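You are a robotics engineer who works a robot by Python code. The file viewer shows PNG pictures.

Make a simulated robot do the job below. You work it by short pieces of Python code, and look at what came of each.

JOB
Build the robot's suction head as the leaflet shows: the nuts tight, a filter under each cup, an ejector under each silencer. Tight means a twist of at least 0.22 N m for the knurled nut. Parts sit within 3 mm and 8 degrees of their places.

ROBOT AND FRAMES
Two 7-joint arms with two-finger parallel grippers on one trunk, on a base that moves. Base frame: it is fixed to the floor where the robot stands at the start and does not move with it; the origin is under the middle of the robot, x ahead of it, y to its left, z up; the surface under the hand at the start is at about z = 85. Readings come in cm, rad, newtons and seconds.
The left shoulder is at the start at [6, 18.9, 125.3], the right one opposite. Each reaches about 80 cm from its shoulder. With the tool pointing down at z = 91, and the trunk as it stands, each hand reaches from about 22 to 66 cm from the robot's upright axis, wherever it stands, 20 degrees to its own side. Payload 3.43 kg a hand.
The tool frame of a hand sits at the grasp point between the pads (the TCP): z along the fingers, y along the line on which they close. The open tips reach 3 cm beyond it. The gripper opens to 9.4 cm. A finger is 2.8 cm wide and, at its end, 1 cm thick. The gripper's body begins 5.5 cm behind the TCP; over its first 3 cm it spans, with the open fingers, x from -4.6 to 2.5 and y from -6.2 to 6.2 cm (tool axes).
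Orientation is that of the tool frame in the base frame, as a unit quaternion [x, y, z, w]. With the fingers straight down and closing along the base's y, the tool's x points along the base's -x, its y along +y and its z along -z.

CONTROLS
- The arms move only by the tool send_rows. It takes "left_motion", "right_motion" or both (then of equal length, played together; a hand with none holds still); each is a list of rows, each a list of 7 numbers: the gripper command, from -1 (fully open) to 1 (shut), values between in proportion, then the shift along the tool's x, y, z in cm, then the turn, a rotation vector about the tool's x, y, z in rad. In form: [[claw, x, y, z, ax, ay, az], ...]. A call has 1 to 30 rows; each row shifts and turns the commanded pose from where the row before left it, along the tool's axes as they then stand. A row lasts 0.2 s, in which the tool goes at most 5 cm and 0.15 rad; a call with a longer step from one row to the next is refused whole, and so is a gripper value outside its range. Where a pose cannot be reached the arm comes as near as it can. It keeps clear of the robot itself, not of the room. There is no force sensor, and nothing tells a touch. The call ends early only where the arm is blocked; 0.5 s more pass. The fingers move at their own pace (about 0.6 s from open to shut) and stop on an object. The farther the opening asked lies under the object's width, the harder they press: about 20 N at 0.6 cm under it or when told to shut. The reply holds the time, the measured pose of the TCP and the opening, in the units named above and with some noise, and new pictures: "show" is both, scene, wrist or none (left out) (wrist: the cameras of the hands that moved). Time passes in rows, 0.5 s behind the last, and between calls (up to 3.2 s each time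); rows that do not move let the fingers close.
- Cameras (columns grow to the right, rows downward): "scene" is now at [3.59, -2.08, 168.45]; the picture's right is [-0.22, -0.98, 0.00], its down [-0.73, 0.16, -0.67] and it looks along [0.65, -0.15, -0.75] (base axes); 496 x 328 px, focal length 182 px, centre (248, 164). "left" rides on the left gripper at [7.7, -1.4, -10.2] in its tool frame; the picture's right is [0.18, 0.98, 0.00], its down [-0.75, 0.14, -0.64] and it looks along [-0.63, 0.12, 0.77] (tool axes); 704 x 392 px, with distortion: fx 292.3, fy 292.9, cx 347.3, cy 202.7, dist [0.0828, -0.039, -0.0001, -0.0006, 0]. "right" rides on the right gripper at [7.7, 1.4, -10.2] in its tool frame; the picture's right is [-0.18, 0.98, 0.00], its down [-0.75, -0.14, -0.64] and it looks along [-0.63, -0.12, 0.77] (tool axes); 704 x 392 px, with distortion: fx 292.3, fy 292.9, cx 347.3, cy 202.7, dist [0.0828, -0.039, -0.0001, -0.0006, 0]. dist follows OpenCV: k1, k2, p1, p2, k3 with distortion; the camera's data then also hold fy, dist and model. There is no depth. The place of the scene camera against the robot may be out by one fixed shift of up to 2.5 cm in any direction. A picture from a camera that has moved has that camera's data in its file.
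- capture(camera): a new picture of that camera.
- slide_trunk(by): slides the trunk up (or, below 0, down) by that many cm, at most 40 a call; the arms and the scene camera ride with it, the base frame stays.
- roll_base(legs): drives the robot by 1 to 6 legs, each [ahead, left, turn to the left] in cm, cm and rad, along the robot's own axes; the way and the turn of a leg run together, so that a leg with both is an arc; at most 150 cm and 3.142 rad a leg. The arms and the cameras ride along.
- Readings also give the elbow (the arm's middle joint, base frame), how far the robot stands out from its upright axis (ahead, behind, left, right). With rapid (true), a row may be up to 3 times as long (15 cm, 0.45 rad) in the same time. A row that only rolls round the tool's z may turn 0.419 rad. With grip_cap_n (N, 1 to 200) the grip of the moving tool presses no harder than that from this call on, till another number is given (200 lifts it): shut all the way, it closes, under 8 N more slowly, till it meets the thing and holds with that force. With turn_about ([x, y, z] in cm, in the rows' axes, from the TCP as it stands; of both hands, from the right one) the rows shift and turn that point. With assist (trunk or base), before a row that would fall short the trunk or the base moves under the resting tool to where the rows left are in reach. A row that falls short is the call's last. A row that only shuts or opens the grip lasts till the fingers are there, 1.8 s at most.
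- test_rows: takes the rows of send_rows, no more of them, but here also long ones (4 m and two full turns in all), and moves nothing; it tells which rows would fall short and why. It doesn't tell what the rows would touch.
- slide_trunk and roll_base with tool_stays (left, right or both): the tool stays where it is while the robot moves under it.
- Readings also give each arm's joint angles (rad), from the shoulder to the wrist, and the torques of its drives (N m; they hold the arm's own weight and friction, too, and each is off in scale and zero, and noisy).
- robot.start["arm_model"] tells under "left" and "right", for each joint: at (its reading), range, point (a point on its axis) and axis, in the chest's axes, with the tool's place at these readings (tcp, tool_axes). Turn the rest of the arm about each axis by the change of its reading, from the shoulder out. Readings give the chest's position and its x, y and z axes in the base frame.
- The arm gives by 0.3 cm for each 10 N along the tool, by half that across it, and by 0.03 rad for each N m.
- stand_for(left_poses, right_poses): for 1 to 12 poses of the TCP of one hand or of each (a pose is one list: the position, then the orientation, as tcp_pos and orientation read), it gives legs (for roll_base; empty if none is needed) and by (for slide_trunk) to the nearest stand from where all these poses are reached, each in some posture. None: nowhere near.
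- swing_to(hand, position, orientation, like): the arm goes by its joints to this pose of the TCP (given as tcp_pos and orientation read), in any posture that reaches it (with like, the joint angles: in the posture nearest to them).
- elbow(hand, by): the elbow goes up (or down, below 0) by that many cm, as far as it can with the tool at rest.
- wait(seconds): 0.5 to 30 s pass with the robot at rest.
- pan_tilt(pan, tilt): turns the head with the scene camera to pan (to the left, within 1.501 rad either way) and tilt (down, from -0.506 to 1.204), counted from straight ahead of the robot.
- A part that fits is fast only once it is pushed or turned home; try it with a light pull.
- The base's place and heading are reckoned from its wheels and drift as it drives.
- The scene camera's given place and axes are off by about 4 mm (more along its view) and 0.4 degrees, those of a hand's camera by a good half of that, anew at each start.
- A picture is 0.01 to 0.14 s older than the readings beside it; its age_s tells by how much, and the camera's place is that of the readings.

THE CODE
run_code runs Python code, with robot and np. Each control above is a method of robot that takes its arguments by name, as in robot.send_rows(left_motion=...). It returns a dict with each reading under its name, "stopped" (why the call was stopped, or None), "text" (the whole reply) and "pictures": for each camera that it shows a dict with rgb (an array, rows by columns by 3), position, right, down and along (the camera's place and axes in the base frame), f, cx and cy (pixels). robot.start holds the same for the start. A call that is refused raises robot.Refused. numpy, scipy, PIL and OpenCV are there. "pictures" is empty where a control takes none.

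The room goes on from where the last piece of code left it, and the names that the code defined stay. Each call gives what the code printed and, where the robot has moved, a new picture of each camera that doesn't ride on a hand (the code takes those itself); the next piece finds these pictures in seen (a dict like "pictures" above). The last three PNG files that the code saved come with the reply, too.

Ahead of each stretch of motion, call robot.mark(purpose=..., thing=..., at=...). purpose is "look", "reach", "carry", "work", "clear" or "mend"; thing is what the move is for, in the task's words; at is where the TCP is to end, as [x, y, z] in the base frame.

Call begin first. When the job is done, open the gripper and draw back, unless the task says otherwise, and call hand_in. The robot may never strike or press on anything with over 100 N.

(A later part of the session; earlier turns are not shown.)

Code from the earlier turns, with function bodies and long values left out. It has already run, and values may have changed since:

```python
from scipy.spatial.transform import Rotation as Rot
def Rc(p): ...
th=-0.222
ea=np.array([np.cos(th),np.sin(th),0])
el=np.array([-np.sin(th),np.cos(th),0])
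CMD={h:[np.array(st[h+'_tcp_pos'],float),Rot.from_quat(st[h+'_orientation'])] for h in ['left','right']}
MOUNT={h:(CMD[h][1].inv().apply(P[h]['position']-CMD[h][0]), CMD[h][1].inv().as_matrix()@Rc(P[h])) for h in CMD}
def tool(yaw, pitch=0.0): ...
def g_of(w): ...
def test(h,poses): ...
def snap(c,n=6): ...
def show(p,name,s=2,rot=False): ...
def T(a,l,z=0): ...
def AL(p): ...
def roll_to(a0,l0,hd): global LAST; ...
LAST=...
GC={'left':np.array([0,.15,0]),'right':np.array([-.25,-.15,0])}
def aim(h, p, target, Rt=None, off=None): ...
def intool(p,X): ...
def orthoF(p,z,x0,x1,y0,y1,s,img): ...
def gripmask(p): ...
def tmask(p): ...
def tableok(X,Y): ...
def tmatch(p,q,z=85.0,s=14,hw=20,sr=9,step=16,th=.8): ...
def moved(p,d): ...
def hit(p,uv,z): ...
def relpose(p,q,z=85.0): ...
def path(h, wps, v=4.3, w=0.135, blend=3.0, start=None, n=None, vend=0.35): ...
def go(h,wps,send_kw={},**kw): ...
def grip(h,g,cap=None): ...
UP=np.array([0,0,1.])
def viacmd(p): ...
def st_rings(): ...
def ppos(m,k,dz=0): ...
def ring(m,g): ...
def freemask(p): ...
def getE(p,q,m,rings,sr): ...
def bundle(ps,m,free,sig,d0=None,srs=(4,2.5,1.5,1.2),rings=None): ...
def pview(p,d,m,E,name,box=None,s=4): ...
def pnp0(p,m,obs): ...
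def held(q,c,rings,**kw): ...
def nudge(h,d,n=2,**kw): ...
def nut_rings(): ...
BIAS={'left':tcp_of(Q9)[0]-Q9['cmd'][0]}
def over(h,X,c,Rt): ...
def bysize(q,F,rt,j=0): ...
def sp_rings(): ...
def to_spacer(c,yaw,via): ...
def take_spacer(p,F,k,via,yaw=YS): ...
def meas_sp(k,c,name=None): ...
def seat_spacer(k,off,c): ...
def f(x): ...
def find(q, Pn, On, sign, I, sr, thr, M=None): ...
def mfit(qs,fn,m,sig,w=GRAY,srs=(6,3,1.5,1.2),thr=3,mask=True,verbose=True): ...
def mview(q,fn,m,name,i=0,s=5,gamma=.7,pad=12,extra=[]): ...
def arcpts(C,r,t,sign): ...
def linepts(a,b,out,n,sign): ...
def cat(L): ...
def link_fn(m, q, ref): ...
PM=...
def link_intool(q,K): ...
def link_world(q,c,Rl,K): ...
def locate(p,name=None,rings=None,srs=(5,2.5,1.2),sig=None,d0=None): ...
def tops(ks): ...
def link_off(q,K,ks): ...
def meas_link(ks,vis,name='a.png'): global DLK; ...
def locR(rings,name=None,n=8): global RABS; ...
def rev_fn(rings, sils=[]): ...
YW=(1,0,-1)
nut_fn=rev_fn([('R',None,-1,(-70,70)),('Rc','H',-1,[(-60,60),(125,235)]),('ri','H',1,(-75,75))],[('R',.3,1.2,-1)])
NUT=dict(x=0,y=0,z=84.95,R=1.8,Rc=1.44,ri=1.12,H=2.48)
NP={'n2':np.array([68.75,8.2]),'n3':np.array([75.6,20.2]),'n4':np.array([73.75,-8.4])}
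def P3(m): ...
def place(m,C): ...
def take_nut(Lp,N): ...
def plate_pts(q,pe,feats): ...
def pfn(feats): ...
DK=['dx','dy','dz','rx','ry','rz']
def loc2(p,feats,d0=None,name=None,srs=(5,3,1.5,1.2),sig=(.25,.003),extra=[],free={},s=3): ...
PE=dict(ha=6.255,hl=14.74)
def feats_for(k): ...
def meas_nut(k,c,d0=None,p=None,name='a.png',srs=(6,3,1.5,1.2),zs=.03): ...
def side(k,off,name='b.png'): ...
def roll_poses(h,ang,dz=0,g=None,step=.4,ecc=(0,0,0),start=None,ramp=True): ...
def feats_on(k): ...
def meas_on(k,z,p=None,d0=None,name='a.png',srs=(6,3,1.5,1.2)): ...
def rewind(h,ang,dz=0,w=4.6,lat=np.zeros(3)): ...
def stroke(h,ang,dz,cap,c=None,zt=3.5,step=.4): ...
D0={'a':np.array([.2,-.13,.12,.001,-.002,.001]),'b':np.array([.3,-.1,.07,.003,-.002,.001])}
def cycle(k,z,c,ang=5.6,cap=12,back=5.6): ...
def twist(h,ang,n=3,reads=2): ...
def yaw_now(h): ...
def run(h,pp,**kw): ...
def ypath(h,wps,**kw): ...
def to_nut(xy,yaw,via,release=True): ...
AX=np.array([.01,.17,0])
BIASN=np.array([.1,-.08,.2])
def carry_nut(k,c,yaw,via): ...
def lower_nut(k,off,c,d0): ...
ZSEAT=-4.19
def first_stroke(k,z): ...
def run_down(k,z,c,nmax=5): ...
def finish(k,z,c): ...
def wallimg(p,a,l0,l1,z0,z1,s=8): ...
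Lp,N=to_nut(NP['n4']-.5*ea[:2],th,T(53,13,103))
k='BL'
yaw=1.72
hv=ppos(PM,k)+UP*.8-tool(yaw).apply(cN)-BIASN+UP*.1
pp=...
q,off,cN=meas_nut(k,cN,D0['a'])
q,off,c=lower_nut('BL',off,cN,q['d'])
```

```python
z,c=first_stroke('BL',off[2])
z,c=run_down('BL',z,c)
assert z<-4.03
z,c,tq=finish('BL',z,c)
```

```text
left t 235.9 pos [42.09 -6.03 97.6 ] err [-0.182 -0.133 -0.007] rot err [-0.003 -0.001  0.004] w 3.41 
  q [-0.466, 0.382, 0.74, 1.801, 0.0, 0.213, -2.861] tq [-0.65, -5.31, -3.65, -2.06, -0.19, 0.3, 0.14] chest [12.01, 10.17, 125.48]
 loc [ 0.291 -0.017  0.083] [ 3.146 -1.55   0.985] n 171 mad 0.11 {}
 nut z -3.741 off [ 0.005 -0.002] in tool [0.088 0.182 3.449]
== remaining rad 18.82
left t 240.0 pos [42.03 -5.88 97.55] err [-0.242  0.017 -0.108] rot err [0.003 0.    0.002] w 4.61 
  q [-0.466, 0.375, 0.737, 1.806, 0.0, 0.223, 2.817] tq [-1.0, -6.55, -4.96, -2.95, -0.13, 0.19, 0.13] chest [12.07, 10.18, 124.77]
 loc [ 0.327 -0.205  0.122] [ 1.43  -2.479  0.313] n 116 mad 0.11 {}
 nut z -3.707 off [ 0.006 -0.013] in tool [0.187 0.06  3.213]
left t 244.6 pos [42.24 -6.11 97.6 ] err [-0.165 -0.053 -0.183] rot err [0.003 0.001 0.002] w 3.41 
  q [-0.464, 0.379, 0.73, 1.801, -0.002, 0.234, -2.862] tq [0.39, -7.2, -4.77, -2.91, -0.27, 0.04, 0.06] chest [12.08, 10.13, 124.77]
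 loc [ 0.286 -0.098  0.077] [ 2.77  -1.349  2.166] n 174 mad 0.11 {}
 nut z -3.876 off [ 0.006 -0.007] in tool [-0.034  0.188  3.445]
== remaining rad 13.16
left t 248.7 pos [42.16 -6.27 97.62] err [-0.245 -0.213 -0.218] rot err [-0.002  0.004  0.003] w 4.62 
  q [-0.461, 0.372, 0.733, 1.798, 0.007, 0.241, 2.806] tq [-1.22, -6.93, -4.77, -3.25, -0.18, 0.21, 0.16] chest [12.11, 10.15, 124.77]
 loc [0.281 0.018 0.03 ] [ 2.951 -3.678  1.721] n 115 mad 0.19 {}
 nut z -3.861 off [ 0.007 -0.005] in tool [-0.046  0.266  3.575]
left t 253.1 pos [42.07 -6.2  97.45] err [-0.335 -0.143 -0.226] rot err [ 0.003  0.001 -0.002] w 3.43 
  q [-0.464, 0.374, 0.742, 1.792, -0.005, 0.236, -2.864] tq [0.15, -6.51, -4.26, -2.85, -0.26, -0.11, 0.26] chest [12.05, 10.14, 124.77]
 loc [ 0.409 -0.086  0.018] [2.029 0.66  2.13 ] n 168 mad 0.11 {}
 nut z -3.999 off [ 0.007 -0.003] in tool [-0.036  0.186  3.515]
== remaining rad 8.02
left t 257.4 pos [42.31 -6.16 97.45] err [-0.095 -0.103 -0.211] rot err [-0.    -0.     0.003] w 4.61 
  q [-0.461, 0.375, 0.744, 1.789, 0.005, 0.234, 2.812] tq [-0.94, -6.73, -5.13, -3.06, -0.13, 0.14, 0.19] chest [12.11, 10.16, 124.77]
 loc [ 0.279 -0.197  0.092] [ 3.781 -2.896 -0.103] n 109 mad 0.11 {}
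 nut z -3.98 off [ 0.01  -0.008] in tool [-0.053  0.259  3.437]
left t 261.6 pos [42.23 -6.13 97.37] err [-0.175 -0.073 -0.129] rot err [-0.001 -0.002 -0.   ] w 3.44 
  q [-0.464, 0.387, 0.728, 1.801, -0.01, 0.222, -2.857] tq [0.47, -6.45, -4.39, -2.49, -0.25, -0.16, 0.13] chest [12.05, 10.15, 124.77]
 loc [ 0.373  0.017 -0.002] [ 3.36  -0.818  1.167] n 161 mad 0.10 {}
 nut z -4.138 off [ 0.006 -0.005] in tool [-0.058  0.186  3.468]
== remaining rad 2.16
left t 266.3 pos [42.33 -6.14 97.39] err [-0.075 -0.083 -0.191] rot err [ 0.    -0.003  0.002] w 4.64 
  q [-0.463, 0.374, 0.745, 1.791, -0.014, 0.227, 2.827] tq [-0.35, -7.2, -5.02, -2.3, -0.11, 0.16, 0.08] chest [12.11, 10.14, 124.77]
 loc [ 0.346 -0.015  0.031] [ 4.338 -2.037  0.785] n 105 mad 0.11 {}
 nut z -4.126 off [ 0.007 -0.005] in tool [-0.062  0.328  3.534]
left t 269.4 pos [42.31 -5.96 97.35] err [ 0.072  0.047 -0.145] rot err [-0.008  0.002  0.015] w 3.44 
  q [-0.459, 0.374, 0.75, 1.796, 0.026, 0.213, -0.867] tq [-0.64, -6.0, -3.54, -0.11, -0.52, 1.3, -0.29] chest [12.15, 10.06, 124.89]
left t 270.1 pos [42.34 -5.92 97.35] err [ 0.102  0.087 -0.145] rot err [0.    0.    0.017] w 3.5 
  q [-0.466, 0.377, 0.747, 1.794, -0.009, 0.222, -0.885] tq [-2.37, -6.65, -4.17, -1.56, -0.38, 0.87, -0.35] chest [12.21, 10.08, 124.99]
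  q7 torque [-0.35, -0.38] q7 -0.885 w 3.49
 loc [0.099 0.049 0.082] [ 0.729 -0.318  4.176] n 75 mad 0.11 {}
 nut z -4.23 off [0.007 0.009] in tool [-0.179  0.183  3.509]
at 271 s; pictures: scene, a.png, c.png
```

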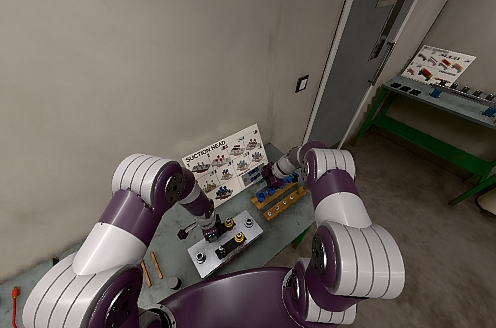

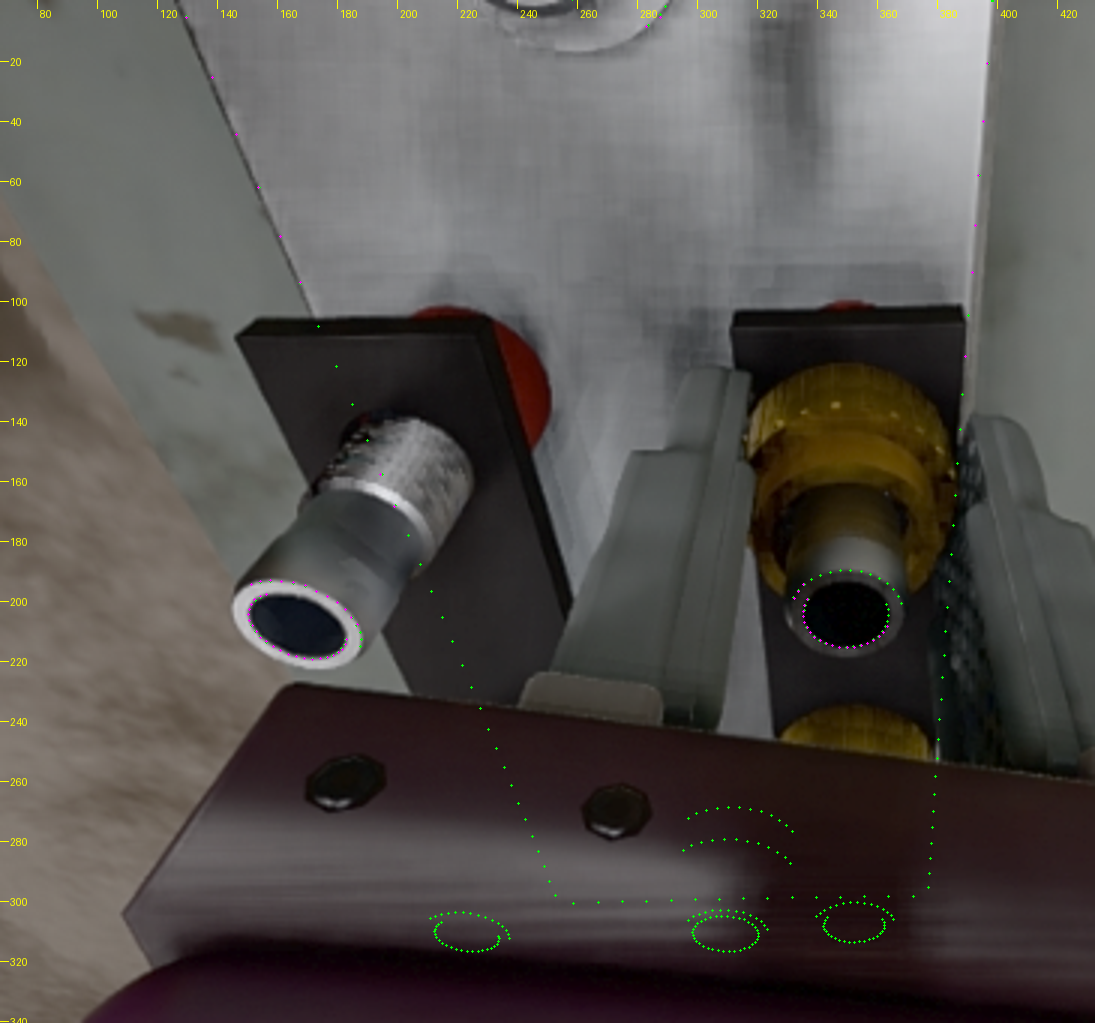

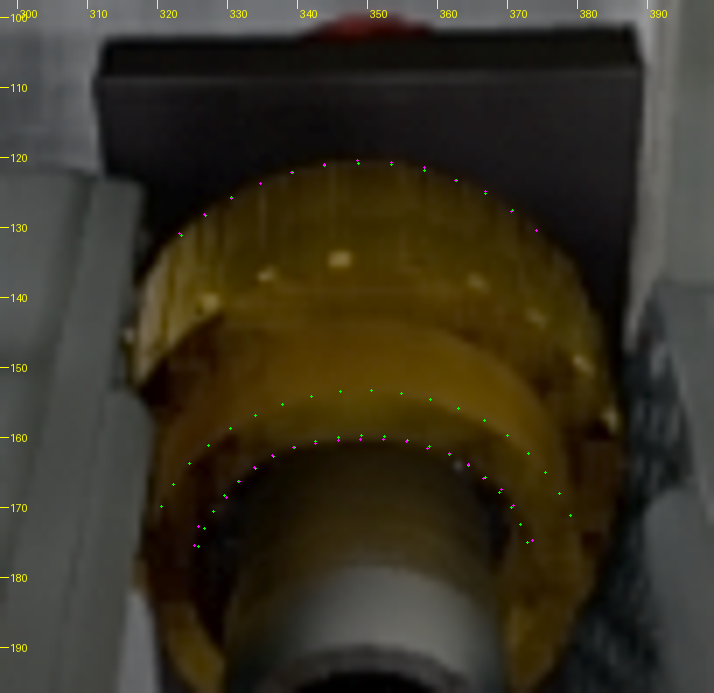

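```python
robot.mark(purpose='clear',thing='knurled nut',at=(CMD['left'][0]+8*UP).tolist())
grip('left',g_of(4.8))
y0=yaw_now('left'); print(y0)
run('left',ypath('left',[(CMD['left'][0]+UP*8,y0+.4,g_of(5.6))],blend=[1]))
robot.mark(purpose='reach',thing='knurled nut',at=[31,13,88.5])
o=roll_to(1.5,1.5,th)
print(AL(o['robot x, y, heading'][:2]))
LB=snap('left',8); RB=snap('right',8); show(LB,'a.png'); show(RB,'b.png',rot=True)
```

```text
left t 271.4 pos [42.07 -6.   97.33] err [-0.168  0.007 -0.165] rot err [ 0.002 -0.003  0.003] w 4.78 
  q [-0.466, 0.377, 0.747, 1.794, -0.012, 0.223, -0.895] tq [-0.35, -6.74, -4.99, -2.9, -0.12, 0.13, 0.12] chest [12.23, 10.12, 124.91]
-2.0157315553863993
left t 273.0 pos [ 41.95  -6.02 105.34] err [-0.288 -0.013 -0.155] rot err [ 0.004 -0.002  0.003] w 5.59 
  q [-0.468, 0.171, 0.637, 1.902, -0.007, 0.433, -0.499] tq [-0.93, -5.39, -4.71, -4.23, -0.19, 0.11, 0.13] chest [12.21, 10.14, 124.91]
leg [ -5.503 -12.39 ] 0.41900000000000004
time_s: 275.1
left_tcp_pos: [36.03, -0.93, 105.32]
left_orientation: [0.56, 0.828, 0.001, -0.001]
left_grip_width: 5.59
left_joint angles: [-0.468, 0.171, 0.637, 1.902, -0.007, 0.433, -0.499]
left_joint torques: [-0.56, -5.43, -5.01, -3.97, -0.2, 0.25, 0.13]
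left_elbow: [24.72, 8.08, 149.28]
right_tcp_pos: [42.83, -25.92, 105.95]
right_orientation: [-0.59, 0.747, 0.142, 0.274]
right_grip_width: 2.99
right_joint angles: [0.284, 0.113, 1.269, 1.019, 0.789, 0.965, -2.374]
right_joint torques: [-0.22, -10.6, -9.62, -4.31, 0.46, 0.42, 0.03]
right_elbow: [19.48, -26.93, 140.48]
trunk travel left (down, up): [-82.2, 16.8]
robot x, y, heading: [2.02, 1.89, -0.214]
stands out: [50.1, 25.8, 27.5, 36.1]
chest position: [1.89, 1.53, 124.95]
chest axes: [[0.9767, -0.2145, -0.001], [0.2145, 0.9767, 0.0013], [0.0007, -0.0015, 1.0]]
head pan, tilt: [-0.222, 0.841]
[1.554 2.288]
at 275 s; pictures: scene, a.png, b.png
```

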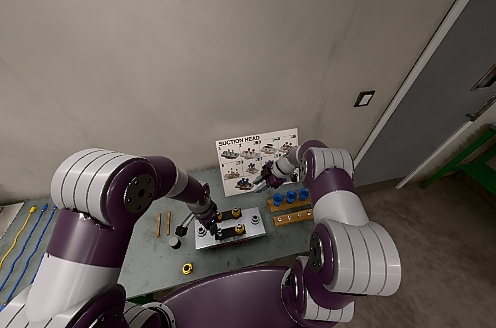

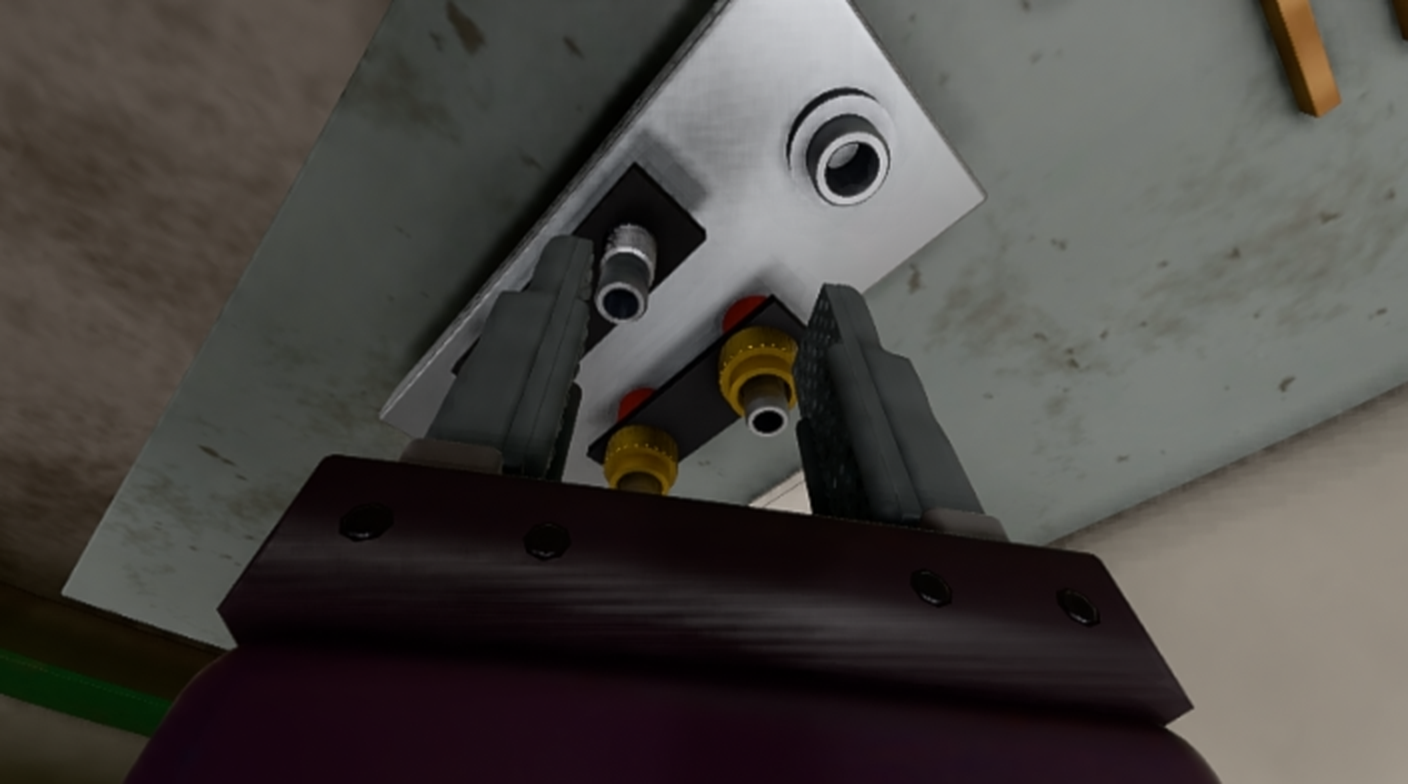

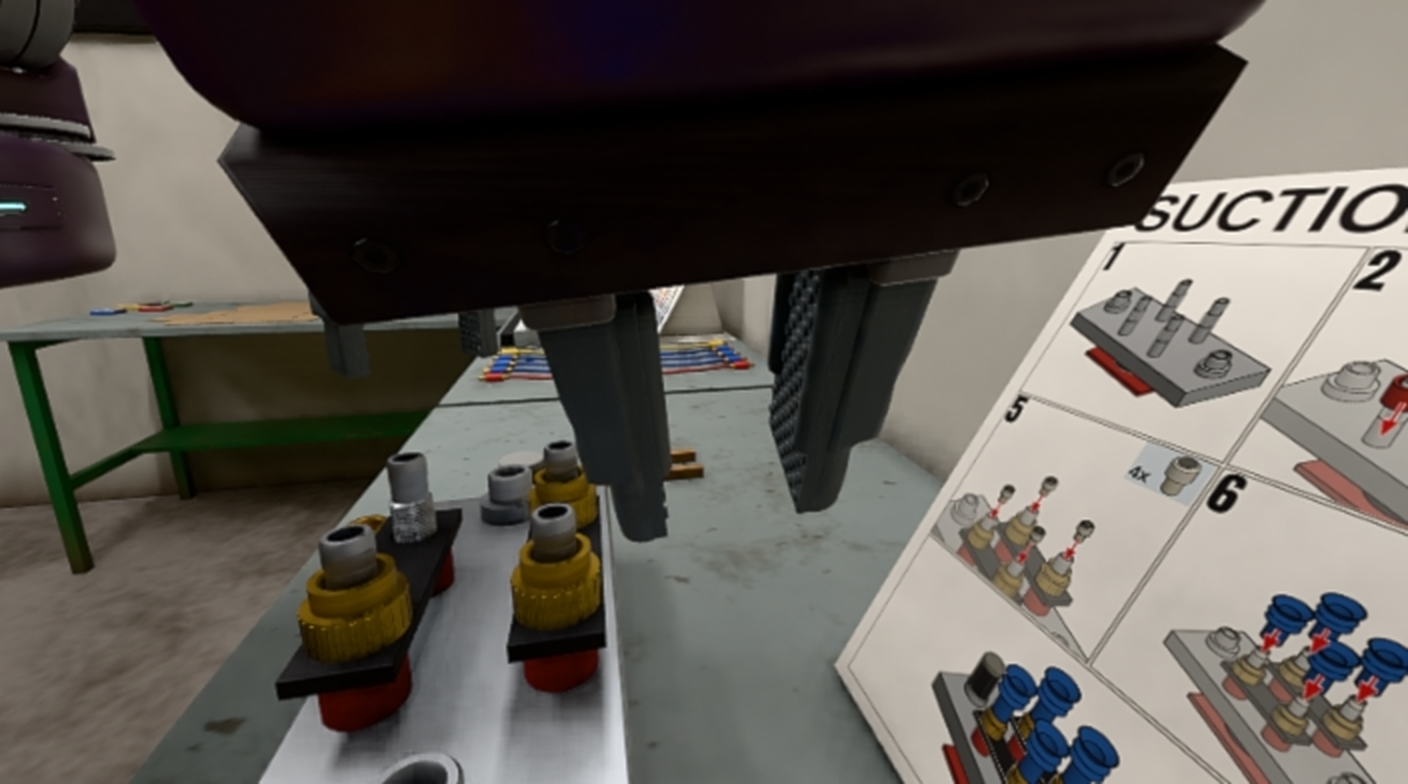

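```python
import inspect, types
names=[k for k,v in globals().items() if isinstance(v,types.FunctionType)]
print(names)
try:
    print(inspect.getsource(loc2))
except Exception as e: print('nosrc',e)
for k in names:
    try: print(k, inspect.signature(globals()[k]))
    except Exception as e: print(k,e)
show(LB,'LB'); show(RB,'RB')
```

```text
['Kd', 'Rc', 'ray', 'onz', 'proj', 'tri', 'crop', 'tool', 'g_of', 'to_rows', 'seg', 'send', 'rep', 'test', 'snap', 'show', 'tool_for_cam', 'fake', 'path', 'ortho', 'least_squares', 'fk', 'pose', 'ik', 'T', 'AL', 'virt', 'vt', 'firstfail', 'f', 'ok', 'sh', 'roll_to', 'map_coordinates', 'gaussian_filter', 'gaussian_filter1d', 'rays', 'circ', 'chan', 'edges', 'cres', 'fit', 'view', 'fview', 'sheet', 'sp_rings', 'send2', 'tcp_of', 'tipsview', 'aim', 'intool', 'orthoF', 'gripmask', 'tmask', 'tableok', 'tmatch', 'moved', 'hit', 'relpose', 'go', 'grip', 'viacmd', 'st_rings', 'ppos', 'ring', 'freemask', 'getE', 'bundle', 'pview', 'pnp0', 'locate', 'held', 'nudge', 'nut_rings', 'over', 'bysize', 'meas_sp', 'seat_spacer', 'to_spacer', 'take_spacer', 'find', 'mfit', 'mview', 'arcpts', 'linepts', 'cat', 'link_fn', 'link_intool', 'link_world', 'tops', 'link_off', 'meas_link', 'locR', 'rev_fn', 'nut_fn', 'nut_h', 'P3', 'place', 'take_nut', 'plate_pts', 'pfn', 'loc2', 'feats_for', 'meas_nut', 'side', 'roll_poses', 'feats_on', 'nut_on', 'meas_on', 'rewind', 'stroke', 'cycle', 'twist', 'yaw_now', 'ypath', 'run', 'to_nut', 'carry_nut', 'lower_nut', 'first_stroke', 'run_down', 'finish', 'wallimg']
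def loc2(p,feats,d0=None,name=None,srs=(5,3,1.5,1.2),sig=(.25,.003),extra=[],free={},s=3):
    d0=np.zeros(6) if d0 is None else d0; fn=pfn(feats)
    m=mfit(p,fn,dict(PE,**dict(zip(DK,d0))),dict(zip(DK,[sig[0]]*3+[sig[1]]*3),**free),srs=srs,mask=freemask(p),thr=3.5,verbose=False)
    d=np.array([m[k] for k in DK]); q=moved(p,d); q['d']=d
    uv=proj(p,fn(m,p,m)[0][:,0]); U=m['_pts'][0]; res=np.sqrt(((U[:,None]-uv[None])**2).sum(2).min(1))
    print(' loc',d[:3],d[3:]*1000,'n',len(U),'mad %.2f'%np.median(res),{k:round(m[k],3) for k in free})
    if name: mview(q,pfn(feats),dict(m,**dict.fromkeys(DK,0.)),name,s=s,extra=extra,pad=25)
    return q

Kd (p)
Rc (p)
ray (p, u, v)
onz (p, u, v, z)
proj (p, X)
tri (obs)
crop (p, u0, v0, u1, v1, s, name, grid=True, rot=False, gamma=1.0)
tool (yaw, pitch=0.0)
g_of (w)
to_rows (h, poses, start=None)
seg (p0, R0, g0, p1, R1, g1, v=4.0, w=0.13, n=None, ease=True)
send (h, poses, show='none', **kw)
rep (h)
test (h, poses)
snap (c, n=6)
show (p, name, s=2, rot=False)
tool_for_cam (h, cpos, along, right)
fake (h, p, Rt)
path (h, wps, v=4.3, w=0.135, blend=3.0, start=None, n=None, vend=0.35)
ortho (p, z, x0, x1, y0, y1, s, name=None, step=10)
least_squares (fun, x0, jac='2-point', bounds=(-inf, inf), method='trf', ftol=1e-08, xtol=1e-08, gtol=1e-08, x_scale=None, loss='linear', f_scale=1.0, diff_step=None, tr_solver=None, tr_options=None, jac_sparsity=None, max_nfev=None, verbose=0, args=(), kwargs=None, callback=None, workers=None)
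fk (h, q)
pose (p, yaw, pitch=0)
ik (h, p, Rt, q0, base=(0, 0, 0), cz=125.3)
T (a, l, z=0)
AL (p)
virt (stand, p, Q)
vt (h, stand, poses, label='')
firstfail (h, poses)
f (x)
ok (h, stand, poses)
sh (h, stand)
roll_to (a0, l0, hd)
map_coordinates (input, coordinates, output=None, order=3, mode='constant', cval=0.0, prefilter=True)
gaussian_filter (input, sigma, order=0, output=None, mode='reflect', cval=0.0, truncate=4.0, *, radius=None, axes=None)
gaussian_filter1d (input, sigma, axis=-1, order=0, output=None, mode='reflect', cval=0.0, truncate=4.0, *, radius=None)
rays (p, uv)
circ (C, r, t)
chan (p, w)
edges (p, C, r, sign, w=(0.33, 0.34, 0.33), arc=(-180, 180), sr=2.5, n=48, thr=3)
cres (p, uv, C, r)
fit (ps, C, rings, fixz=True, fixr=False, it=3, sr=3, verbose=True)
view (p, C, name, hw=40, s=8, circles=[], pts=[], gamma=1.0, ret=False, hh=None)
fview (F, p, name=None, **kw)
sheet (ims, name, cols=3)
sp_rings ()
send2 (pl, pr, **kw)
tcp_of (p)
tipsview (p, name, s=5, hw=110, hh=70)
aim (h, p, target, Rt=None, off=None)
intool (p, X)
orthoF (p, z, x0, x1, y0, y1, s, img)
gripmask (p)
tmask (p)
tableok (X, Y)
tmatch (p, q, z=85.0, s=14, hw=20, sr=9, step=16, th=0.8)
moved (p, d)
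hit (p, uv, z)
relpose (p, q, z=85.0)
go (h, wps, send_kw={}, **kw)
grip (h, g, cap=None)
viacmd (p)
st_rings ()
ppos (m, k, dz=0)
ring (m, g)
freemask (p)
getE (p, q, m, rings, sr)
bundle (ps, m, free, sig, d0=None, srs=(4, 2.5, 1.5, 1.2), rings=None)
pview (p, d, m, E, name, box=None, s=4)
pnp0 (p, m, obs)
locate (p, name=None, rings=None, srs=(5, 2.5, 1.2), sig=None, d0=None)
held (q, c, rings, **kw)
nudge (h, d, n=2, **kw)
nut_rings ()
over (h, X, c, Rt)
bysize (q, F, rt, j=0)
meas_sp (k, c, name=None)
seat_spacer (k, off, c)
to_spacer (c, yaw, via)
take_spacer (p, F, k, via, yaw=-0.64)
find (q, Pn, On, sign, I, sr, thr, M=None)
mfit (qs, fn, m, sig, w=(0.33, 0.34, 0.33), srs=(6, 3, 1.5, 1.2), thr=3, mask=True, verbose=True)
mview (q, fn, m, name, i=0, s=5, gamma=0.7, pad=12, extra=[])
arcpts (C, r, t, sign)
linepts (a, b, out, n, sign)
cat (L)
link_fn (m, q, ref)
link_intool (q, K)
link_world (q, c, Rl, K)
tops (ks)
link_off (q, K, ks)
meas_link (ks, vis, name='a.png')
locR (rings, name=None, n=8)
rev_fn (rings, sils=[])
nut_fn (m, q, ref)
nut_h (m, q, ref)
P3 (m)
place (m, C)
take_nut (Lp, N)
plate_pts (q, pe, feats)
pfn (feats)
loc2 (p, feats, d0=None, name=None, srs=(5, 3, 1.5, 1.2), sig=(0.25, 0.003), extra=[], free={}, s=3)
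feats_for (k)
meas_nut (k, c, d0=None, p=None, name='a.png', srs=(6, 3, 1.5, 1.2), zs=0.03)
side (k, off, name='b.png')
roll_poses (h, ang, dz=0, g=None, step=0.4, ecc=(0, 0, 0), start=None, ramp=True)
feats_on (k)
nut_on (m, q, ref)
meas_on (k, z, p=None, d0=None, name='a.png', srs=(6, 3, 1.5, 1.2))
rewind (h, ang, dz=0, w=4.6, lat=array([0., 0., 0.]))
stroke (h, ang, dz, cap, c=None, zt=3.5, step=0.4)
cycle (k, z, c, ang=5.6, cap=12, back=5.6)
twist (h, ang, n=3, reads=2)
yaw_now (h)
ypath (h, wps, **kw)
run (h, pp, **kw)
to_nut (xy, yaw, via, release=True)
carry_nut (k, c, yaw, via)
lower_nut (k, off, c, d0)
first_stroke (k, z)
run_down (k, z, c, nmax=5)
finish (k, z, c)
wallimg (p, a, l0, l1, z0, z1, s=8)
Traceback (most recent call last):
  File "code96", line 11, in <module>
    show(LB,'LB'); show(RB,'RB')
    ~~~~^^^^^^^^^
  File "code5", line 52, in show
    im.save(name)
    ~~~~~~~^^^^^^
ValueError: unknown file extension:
at 275 s; pictures: none, as the robot has not moved
```

```python
show(LB,'LB.png'); show(RB,'RB.png')
```

```text
at 275 s; pictures: LB.png, RB.png
```

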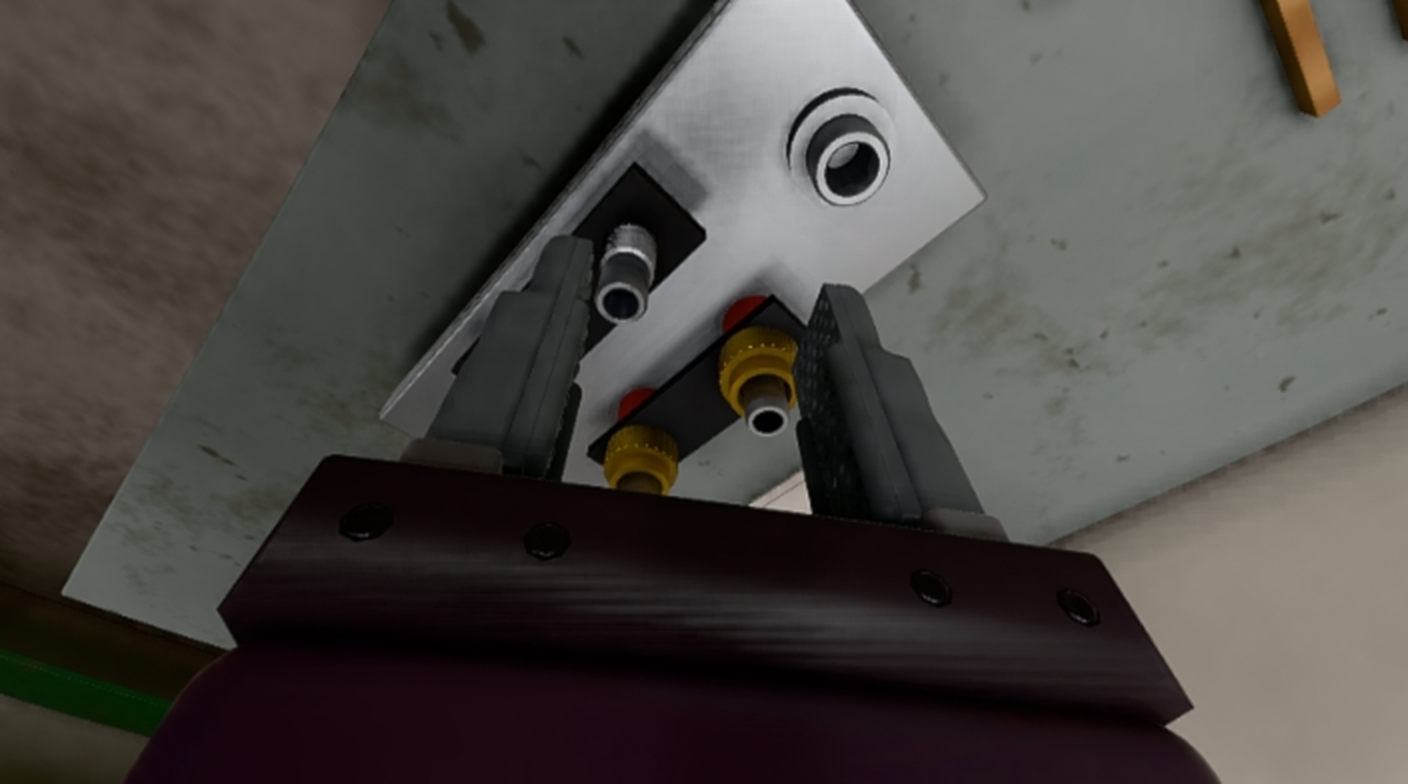

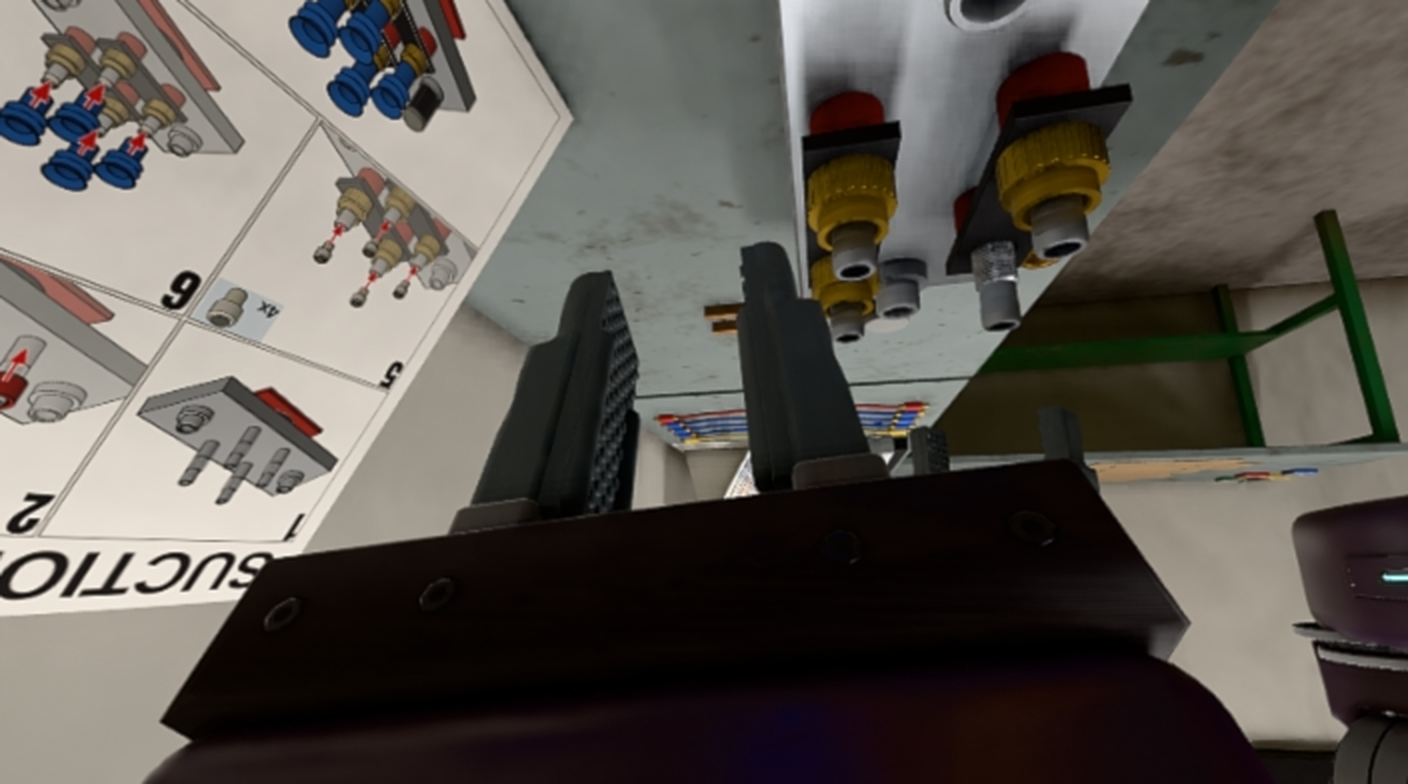

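```python
print(NUT,PE,DK,ZSEAT,BIASN,D0,BIAS,GC,AX,MOUNT)
SB=snap('scene',8); show(SB,'a.png',s=3)
print(LAST['text'] if 'text' in LAST else LAST)
```

```text
{'x': 0, 'y': 0, 'z': 84.95, 'R': 1.8, 'Rc': 1.44, 'ri': 1.12, 'H': 2.48} {'ha': 6.255, 'hl': 14.74} ['dx', 'dy', 'dz', 'rx', 'ry', 'rz'] -4.19 [ 0.1  -0.08  0.2 ] {'a': array([ 0.279, -0.197,  0.092,  0.004, -0.003, -0.   ]), 'b': array([ 0.373,  0.017, -0.002,  0.003, -0.001,  0.001])} {'left': array([-0.071, -0.219,  0.181])} {'left': array([0.1  , 0.165, 0.   ]), 'right': array([-0.25, -0.15,  0.  ])} [0.01 0.17 0.  ] {'left': (array([  7.697,  -1.415, -10.105]), array([[ 0.187, -0.751, -0.633],
       [ 0.982,  0.143,  0.121],
       [-0.   , -0.645,  0.765]])), 'right': (array([  7.46 ,   1.48 , -10.235]), array([[-0.186, -0.751, -0.634],
       [ 0.983, -0.143, -0.118],
       [-0.002, -0.645,  0.764]]))}
time_s: 275.1
left_tcp_pos: [36.03, -0.93, 105.32]
left_orientation: [0.56, 0.828, 0.001, -0.001]
left_grip_width: 5.59
left_joint angles: [-0.468, 0.171, 0.637, 1.902, -0.007, 0.433, -0.499]
left_joint torques: [-0.56, -5.43, -5.01, -3.97, -0.2, 0.25, 0.13]
left_elbow: [24.72, 8.08, 149.28]
right_tcp_pos: [42.83, -25.92, 105.95]
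right_orientation: [-0.59, 0.747, 0.142, 0.274]
right_grip_width: 2.99
right_joint angles: [0.284, 0.113, 1.269, 1.019, 0.789, 0.965, -2.374]
right_joint torques: [-0.22, -10.6, -9.62, -4.31, 0.46, 0.42, 0.03]
right_elbow: [19.48, -26.93, 140.48]
trunk travel left (down, up): [-82.2, 16.8]
robot x, y, heading: [2.02, 1.89, -0.214]
stands out: [50.1, 25.8, 27.5, 36.1]
chest position: [1.89, 1.53, 124.95]
chest axes: [[0.9767, -0.2145, -0.001], [0.2145, 0.9767, 0.0013], [0.0007, -0.0015, 1.0]]
head pan, tilt: [-0.222, 0.841]
at 275 s; pictures: a.png
```

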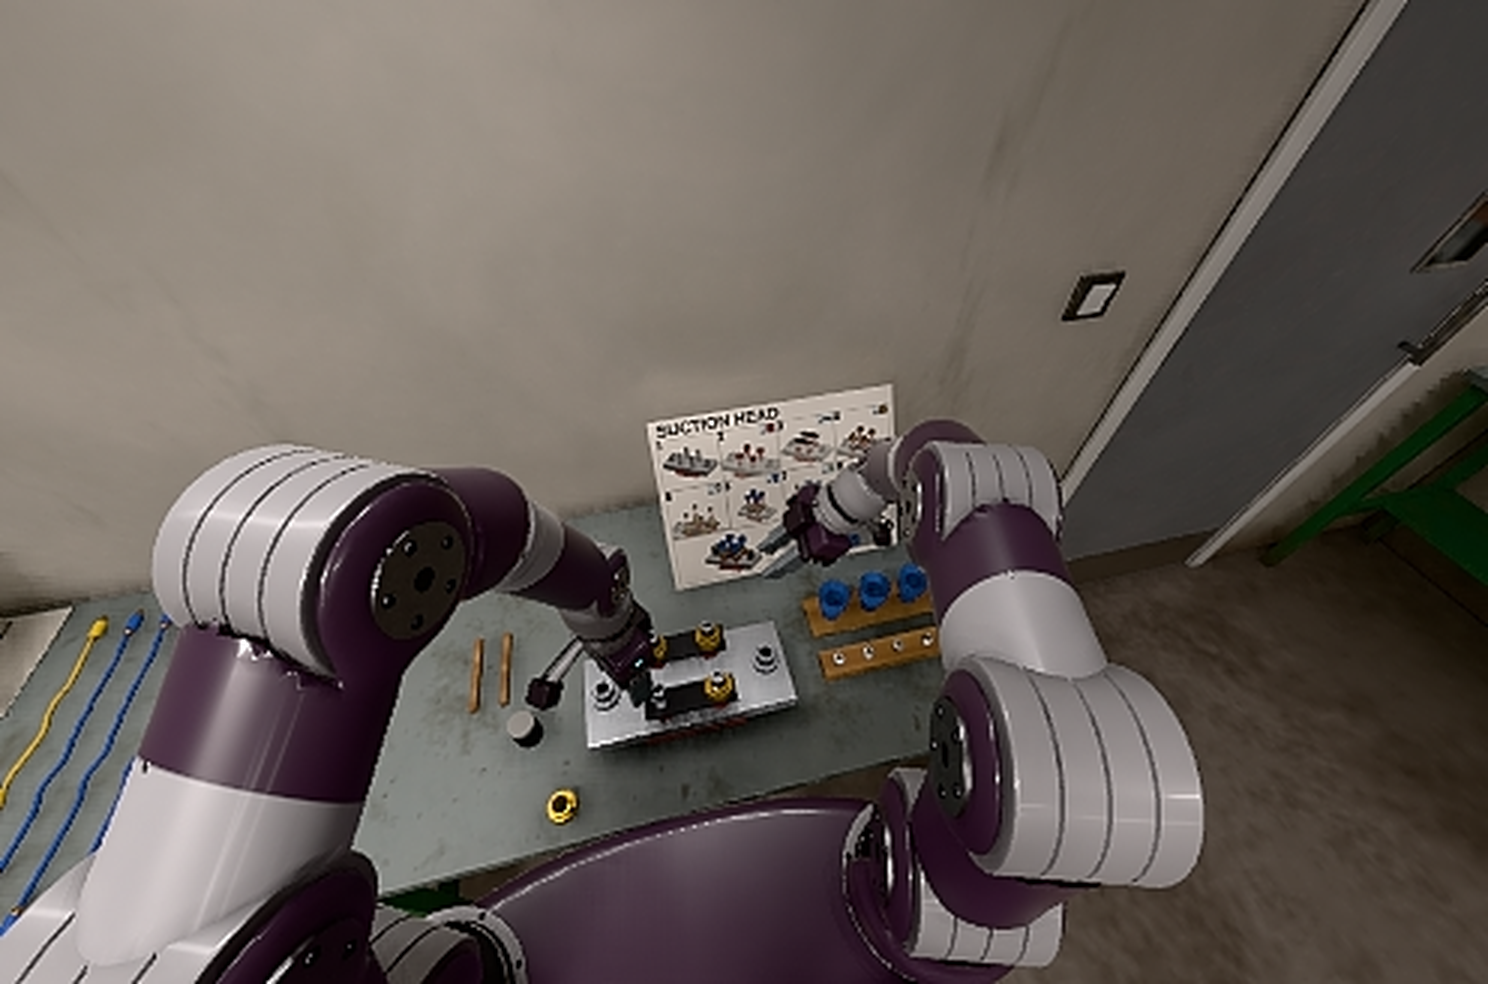

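```python
PM_A=dict(PM)
def plate_from(q,p):
    # plate x,y,yaw as seen from the uncorrected camera p, given the corrected camera q
    Rr=Rc(p)@Rc(q).T; C=np.array([PM['x'],PM['y'],PM['zt']]); C2=p['position']+Rr@(C-q['position']); rv=Rot.from_matrix(Rr).as_rotvec()
    return C2,PM['yaw']+rv[2],rv
dl=pnp0(LB,PM,{'FL':(310.5,151),'BL':(383.5,210),'PL':(426,84)}); print(dl)
dr=pnp0(RB,PM,{'FR':(529.5,124),'BR':(427,135.5),'FL':(500,162.5),'BL':(423.5,169),'PL':(448,156)}); print(dr)
ql=loc2(LB,feats_on('FL'),dl,'a.png',sig=(.3,.01)); print(plate_from(ql,LB))
qr=loc2(RB,feats_on('FL'),dr,'b.png',sig=(.3,.01),srs=(3,1.5,1.2)); print(plate_from(qr,RB))
```

```text
[-0.086 -0.363 -0.025 -0.001 -0.002 -0.004]
[-0.507 -0.198  0.072  0.     0.005 -0.005]
 loc [ 0.047 -0.152 -0.042] [ -6.024   0.854 -12.425] n 149 mad 0.11 {}
(array([37.944, -8.979, 98.061]), np.float64(-0.20826312699487312), array([ 0.006, -0.001,  0.012]))
 loc [-0.659 -0.14   0.015] [  0.949   0.185 -10.245] n 109 mad 0.20 {}
(array([38.168, -9.18 , 98.06 ]), np.float64(-0.21044243121138426), array([-0.001, -0.   ,  0.01 ]))
at 275 s; pictures: a.png, b.png
```

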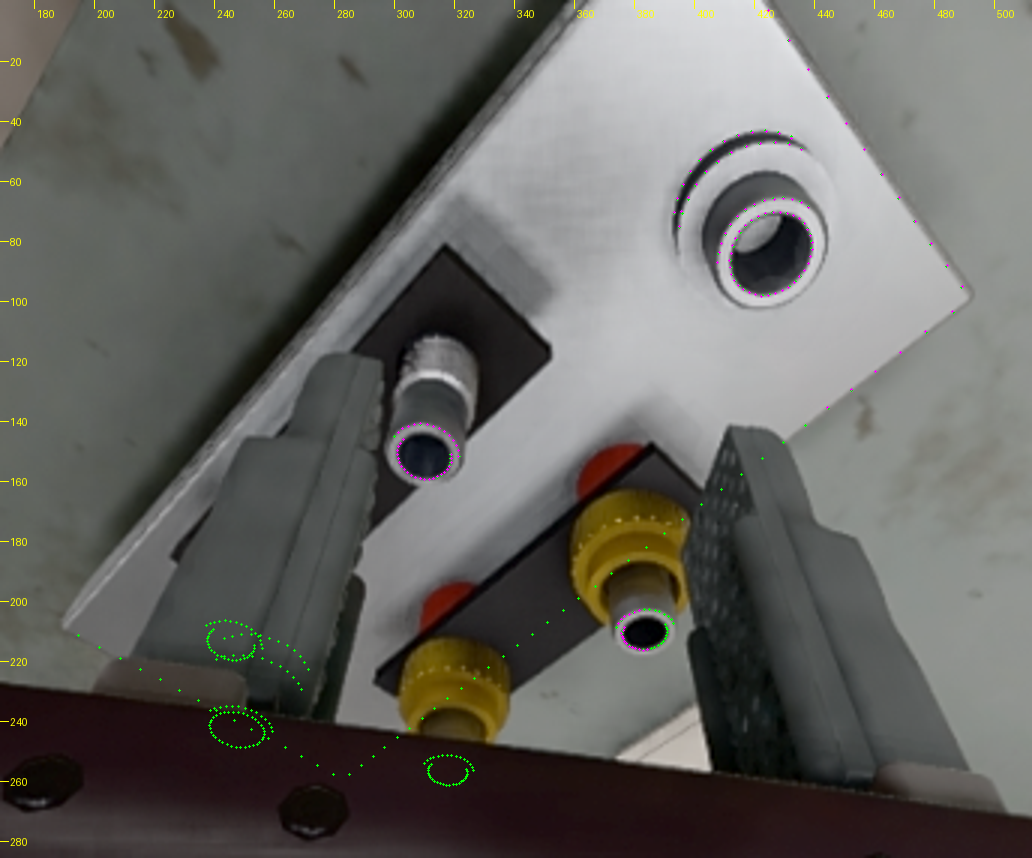

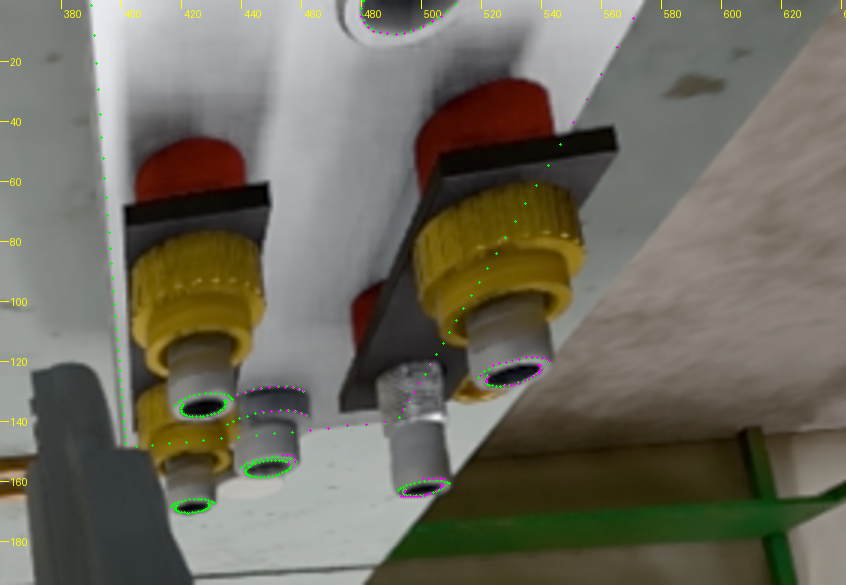

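```python
PM.update(x=38.08,y=-9.08,yaw=-.2095)
def A2B(p):
    p=np.array(p,float); r=Rot.from_euler('z',PM['yaw']-PM_A['yaw']).apply(np.r_[p[0]-PM_A['x'],p[1]-PM_A['y'],0]); return np.r_[r[0]+PM['x'],r[1]+PM['y'],p[2:]]
c=A2B([30.7,12.5,93.5]); print(c, yaw_now('left'))
pp=ypath('left',[([35.5,7.5,104.5],.2,g_of(5.6)),(c,1.15,g_of(5.6))],blend=[6]); print(len(pp))
for a in pp: print(a[0],AL(a[0]),round((a[1]*tool(0).inv()).as_rotvec()[2],2))
r=test('left',pp+[(c-UP*5,pp[-1][1],pp[-1][2])])
```

```text
[30.742 12.652 93.5  ] -1.1893227122607233
18
[ 36.008  -0.577 105.286] [ 35.251   7.365 105.286] -1.13
[ 35.966   0.084 105.221] [ 35.065   8.001 105.221] -1.02
[ 35.911   0.966 105.136] [ 34.817   8.849 105.136] -0.88
[ 35.855   1.847 105.05 ] [ 34.569   9.696 105.05 ] -0.73
[ 35.8     2.729 104.964] [ 34.321  10.544 104.964] -0.59
[ 35.745   3.61  104.878] [ 34.072  11.392 104.878] -0.44
[ 35.689   4.492 104.793] [ 33.824  12.24  104.793] -0.3
[ 35.634   5.374 104.707] [ 33.576  13.088 104.707] -0.15
[ 35.578   6.255 104.621] [ 33.328  13.935 104.621] -0.01
[ 35.404   7.121 104.254] [ 32.968  14.741 104.254] 0.14
[ 34.992   7.952 103.32 ] [ 32.382  15.461 103.32 ] 0.29
[ 34.344   8.752 101.828] [ 31.574  16.099 101.828] 0.43
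[ 33.616   9.54  100.146] [ 30.691  16.707 100.146] 0.58
[32.889 10.328 98.463] [29.808 17.316 98.463] 0.72
[32.161 11.116 96.781] [28.924 17.924 96.781] 0.87
[31.47  11.864 95.182] [28.085 18.502 95.182] 1.0
[30.997 12.377 94.089] [27.511 18.898 94.089] 1.1
[30.742 12.652 93.5  ] [27.202 19.111 93.5  ] 1.15
every row is in reach
at 275 s; pictures: scene
```

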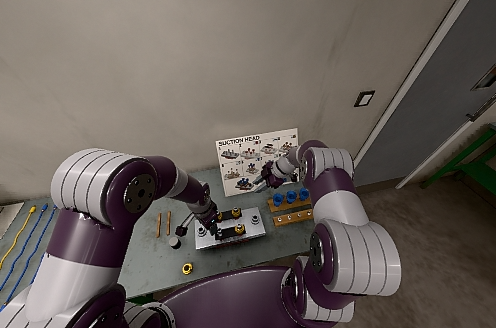

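```python
robot.mark(purpose='reach',thing='knurled nut',at=[c[0],c[1],88.5])
run('left',pp)
Lp=snap('left',8); show(Lp,'a.png')
N=mfit(Lp,nut_fn,dict(NUT,x=c[0],y=c[1]),dict(x=.5,y=.5,z=.15),w=YW,srs=(10,5,2,1.2)); mview(Lp,nut_fn,N,'b.png',s=8); print(intool(Lp,P3(N)))
```

```text
left t 279.1 pos [30.7  12.84 93.57] err [-0.042  0.188  0.07 ] rot err [-0.002  0.006  0.   ] w 5.59 
  q [-0.084, 0.251, 0.998, 2.033, -0.017, -0.138, 1.47] tq [-0.72, -4.35, -3.7, -0.7, -0.11, 0.2, 0.15] chest [2.01, 1.55, 124.33]
 mfit {'x': 30.221, 'y': 12.322, 'z': 85.009} n 88 mad 0.12
[0.581 0.164 8.657]
at 279 s; pictures: scene, a.png, b.png
```

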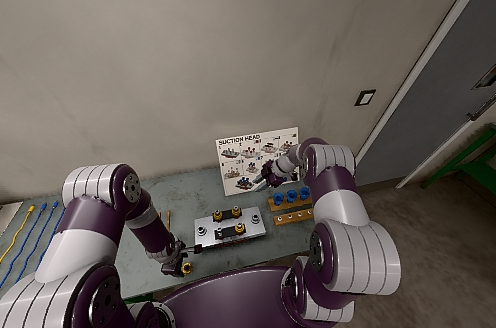

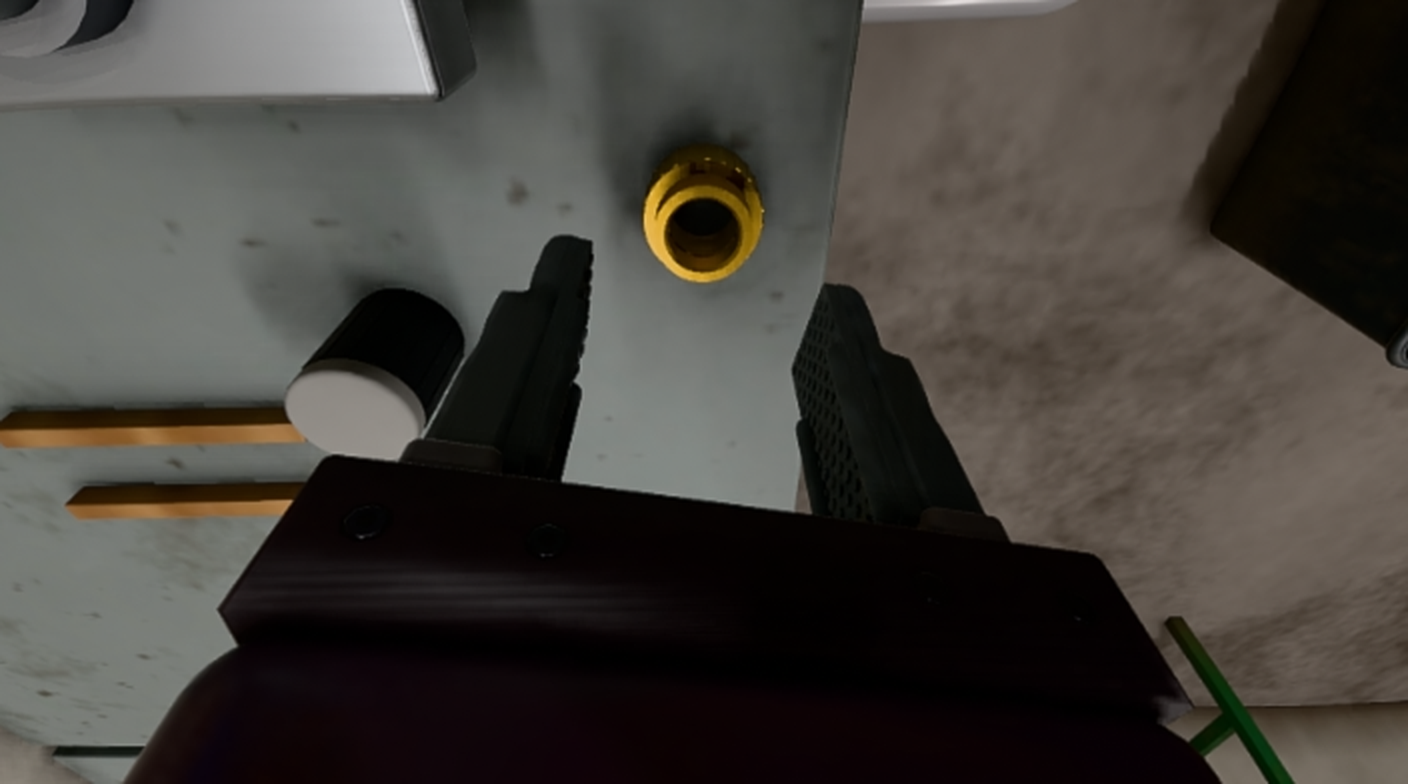

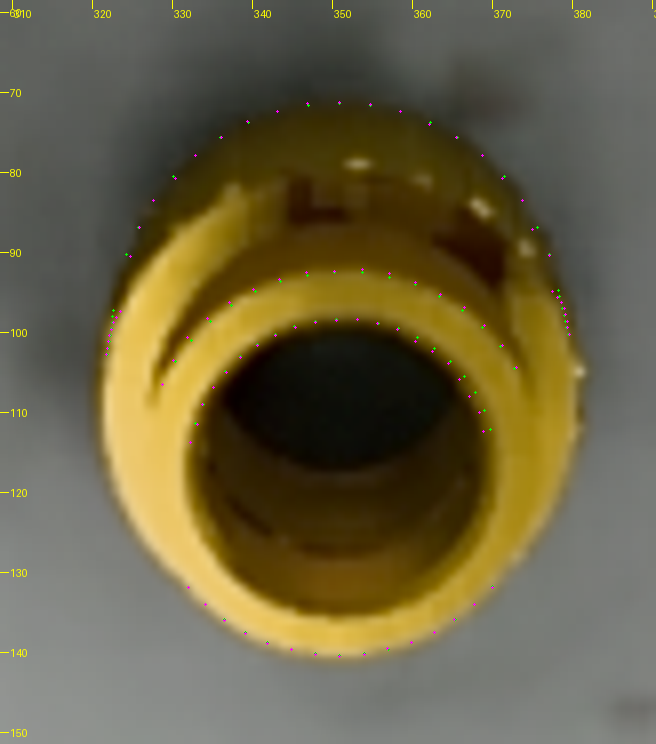

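```python
L_SIL=Lp
cN=take_nut(Lp,N)
```

```text
left t 280.8 pos [30.48 12.27 88.38] err [-0.006  0.156 -0.016] rot err [-0.     0.004  0.002] w 4.78 
  q [-0.115, 0.464, 1.07, 1.862, -0.005, -0.253, 1.489] tq [-1.12, -5.29, -2.85, 0.24, -0.11, -0.02, 0.18] chest [2.06, 1.65, 124.66]
 mfit {'x': 30.349, 'y': 12.264, 'z': 85.014} n 76 mad 0.12
[0.056 0.224 3.496]
left t 281.5 pos [30.44 12.46 88.46] err [-0.046  0.346  0.064] rot err [-0.003 -0.002  0.005] w 3.53 
  q [-0.117, 0.459, 1.072, 1.866, -0.005, -0.258, 1.491] tq [-0.55, -5.37, -2.77, 0.46, -0.21, 0.02, 0.18] chest [2.06, 1.65, 124.66]
 mfit {'x': 30.221, 'y': 12.251, 'z': 84.94} n 53 mad 0.10
[0.044 0.164 3.535]
at 282 s; pictures: scene, b.png
```

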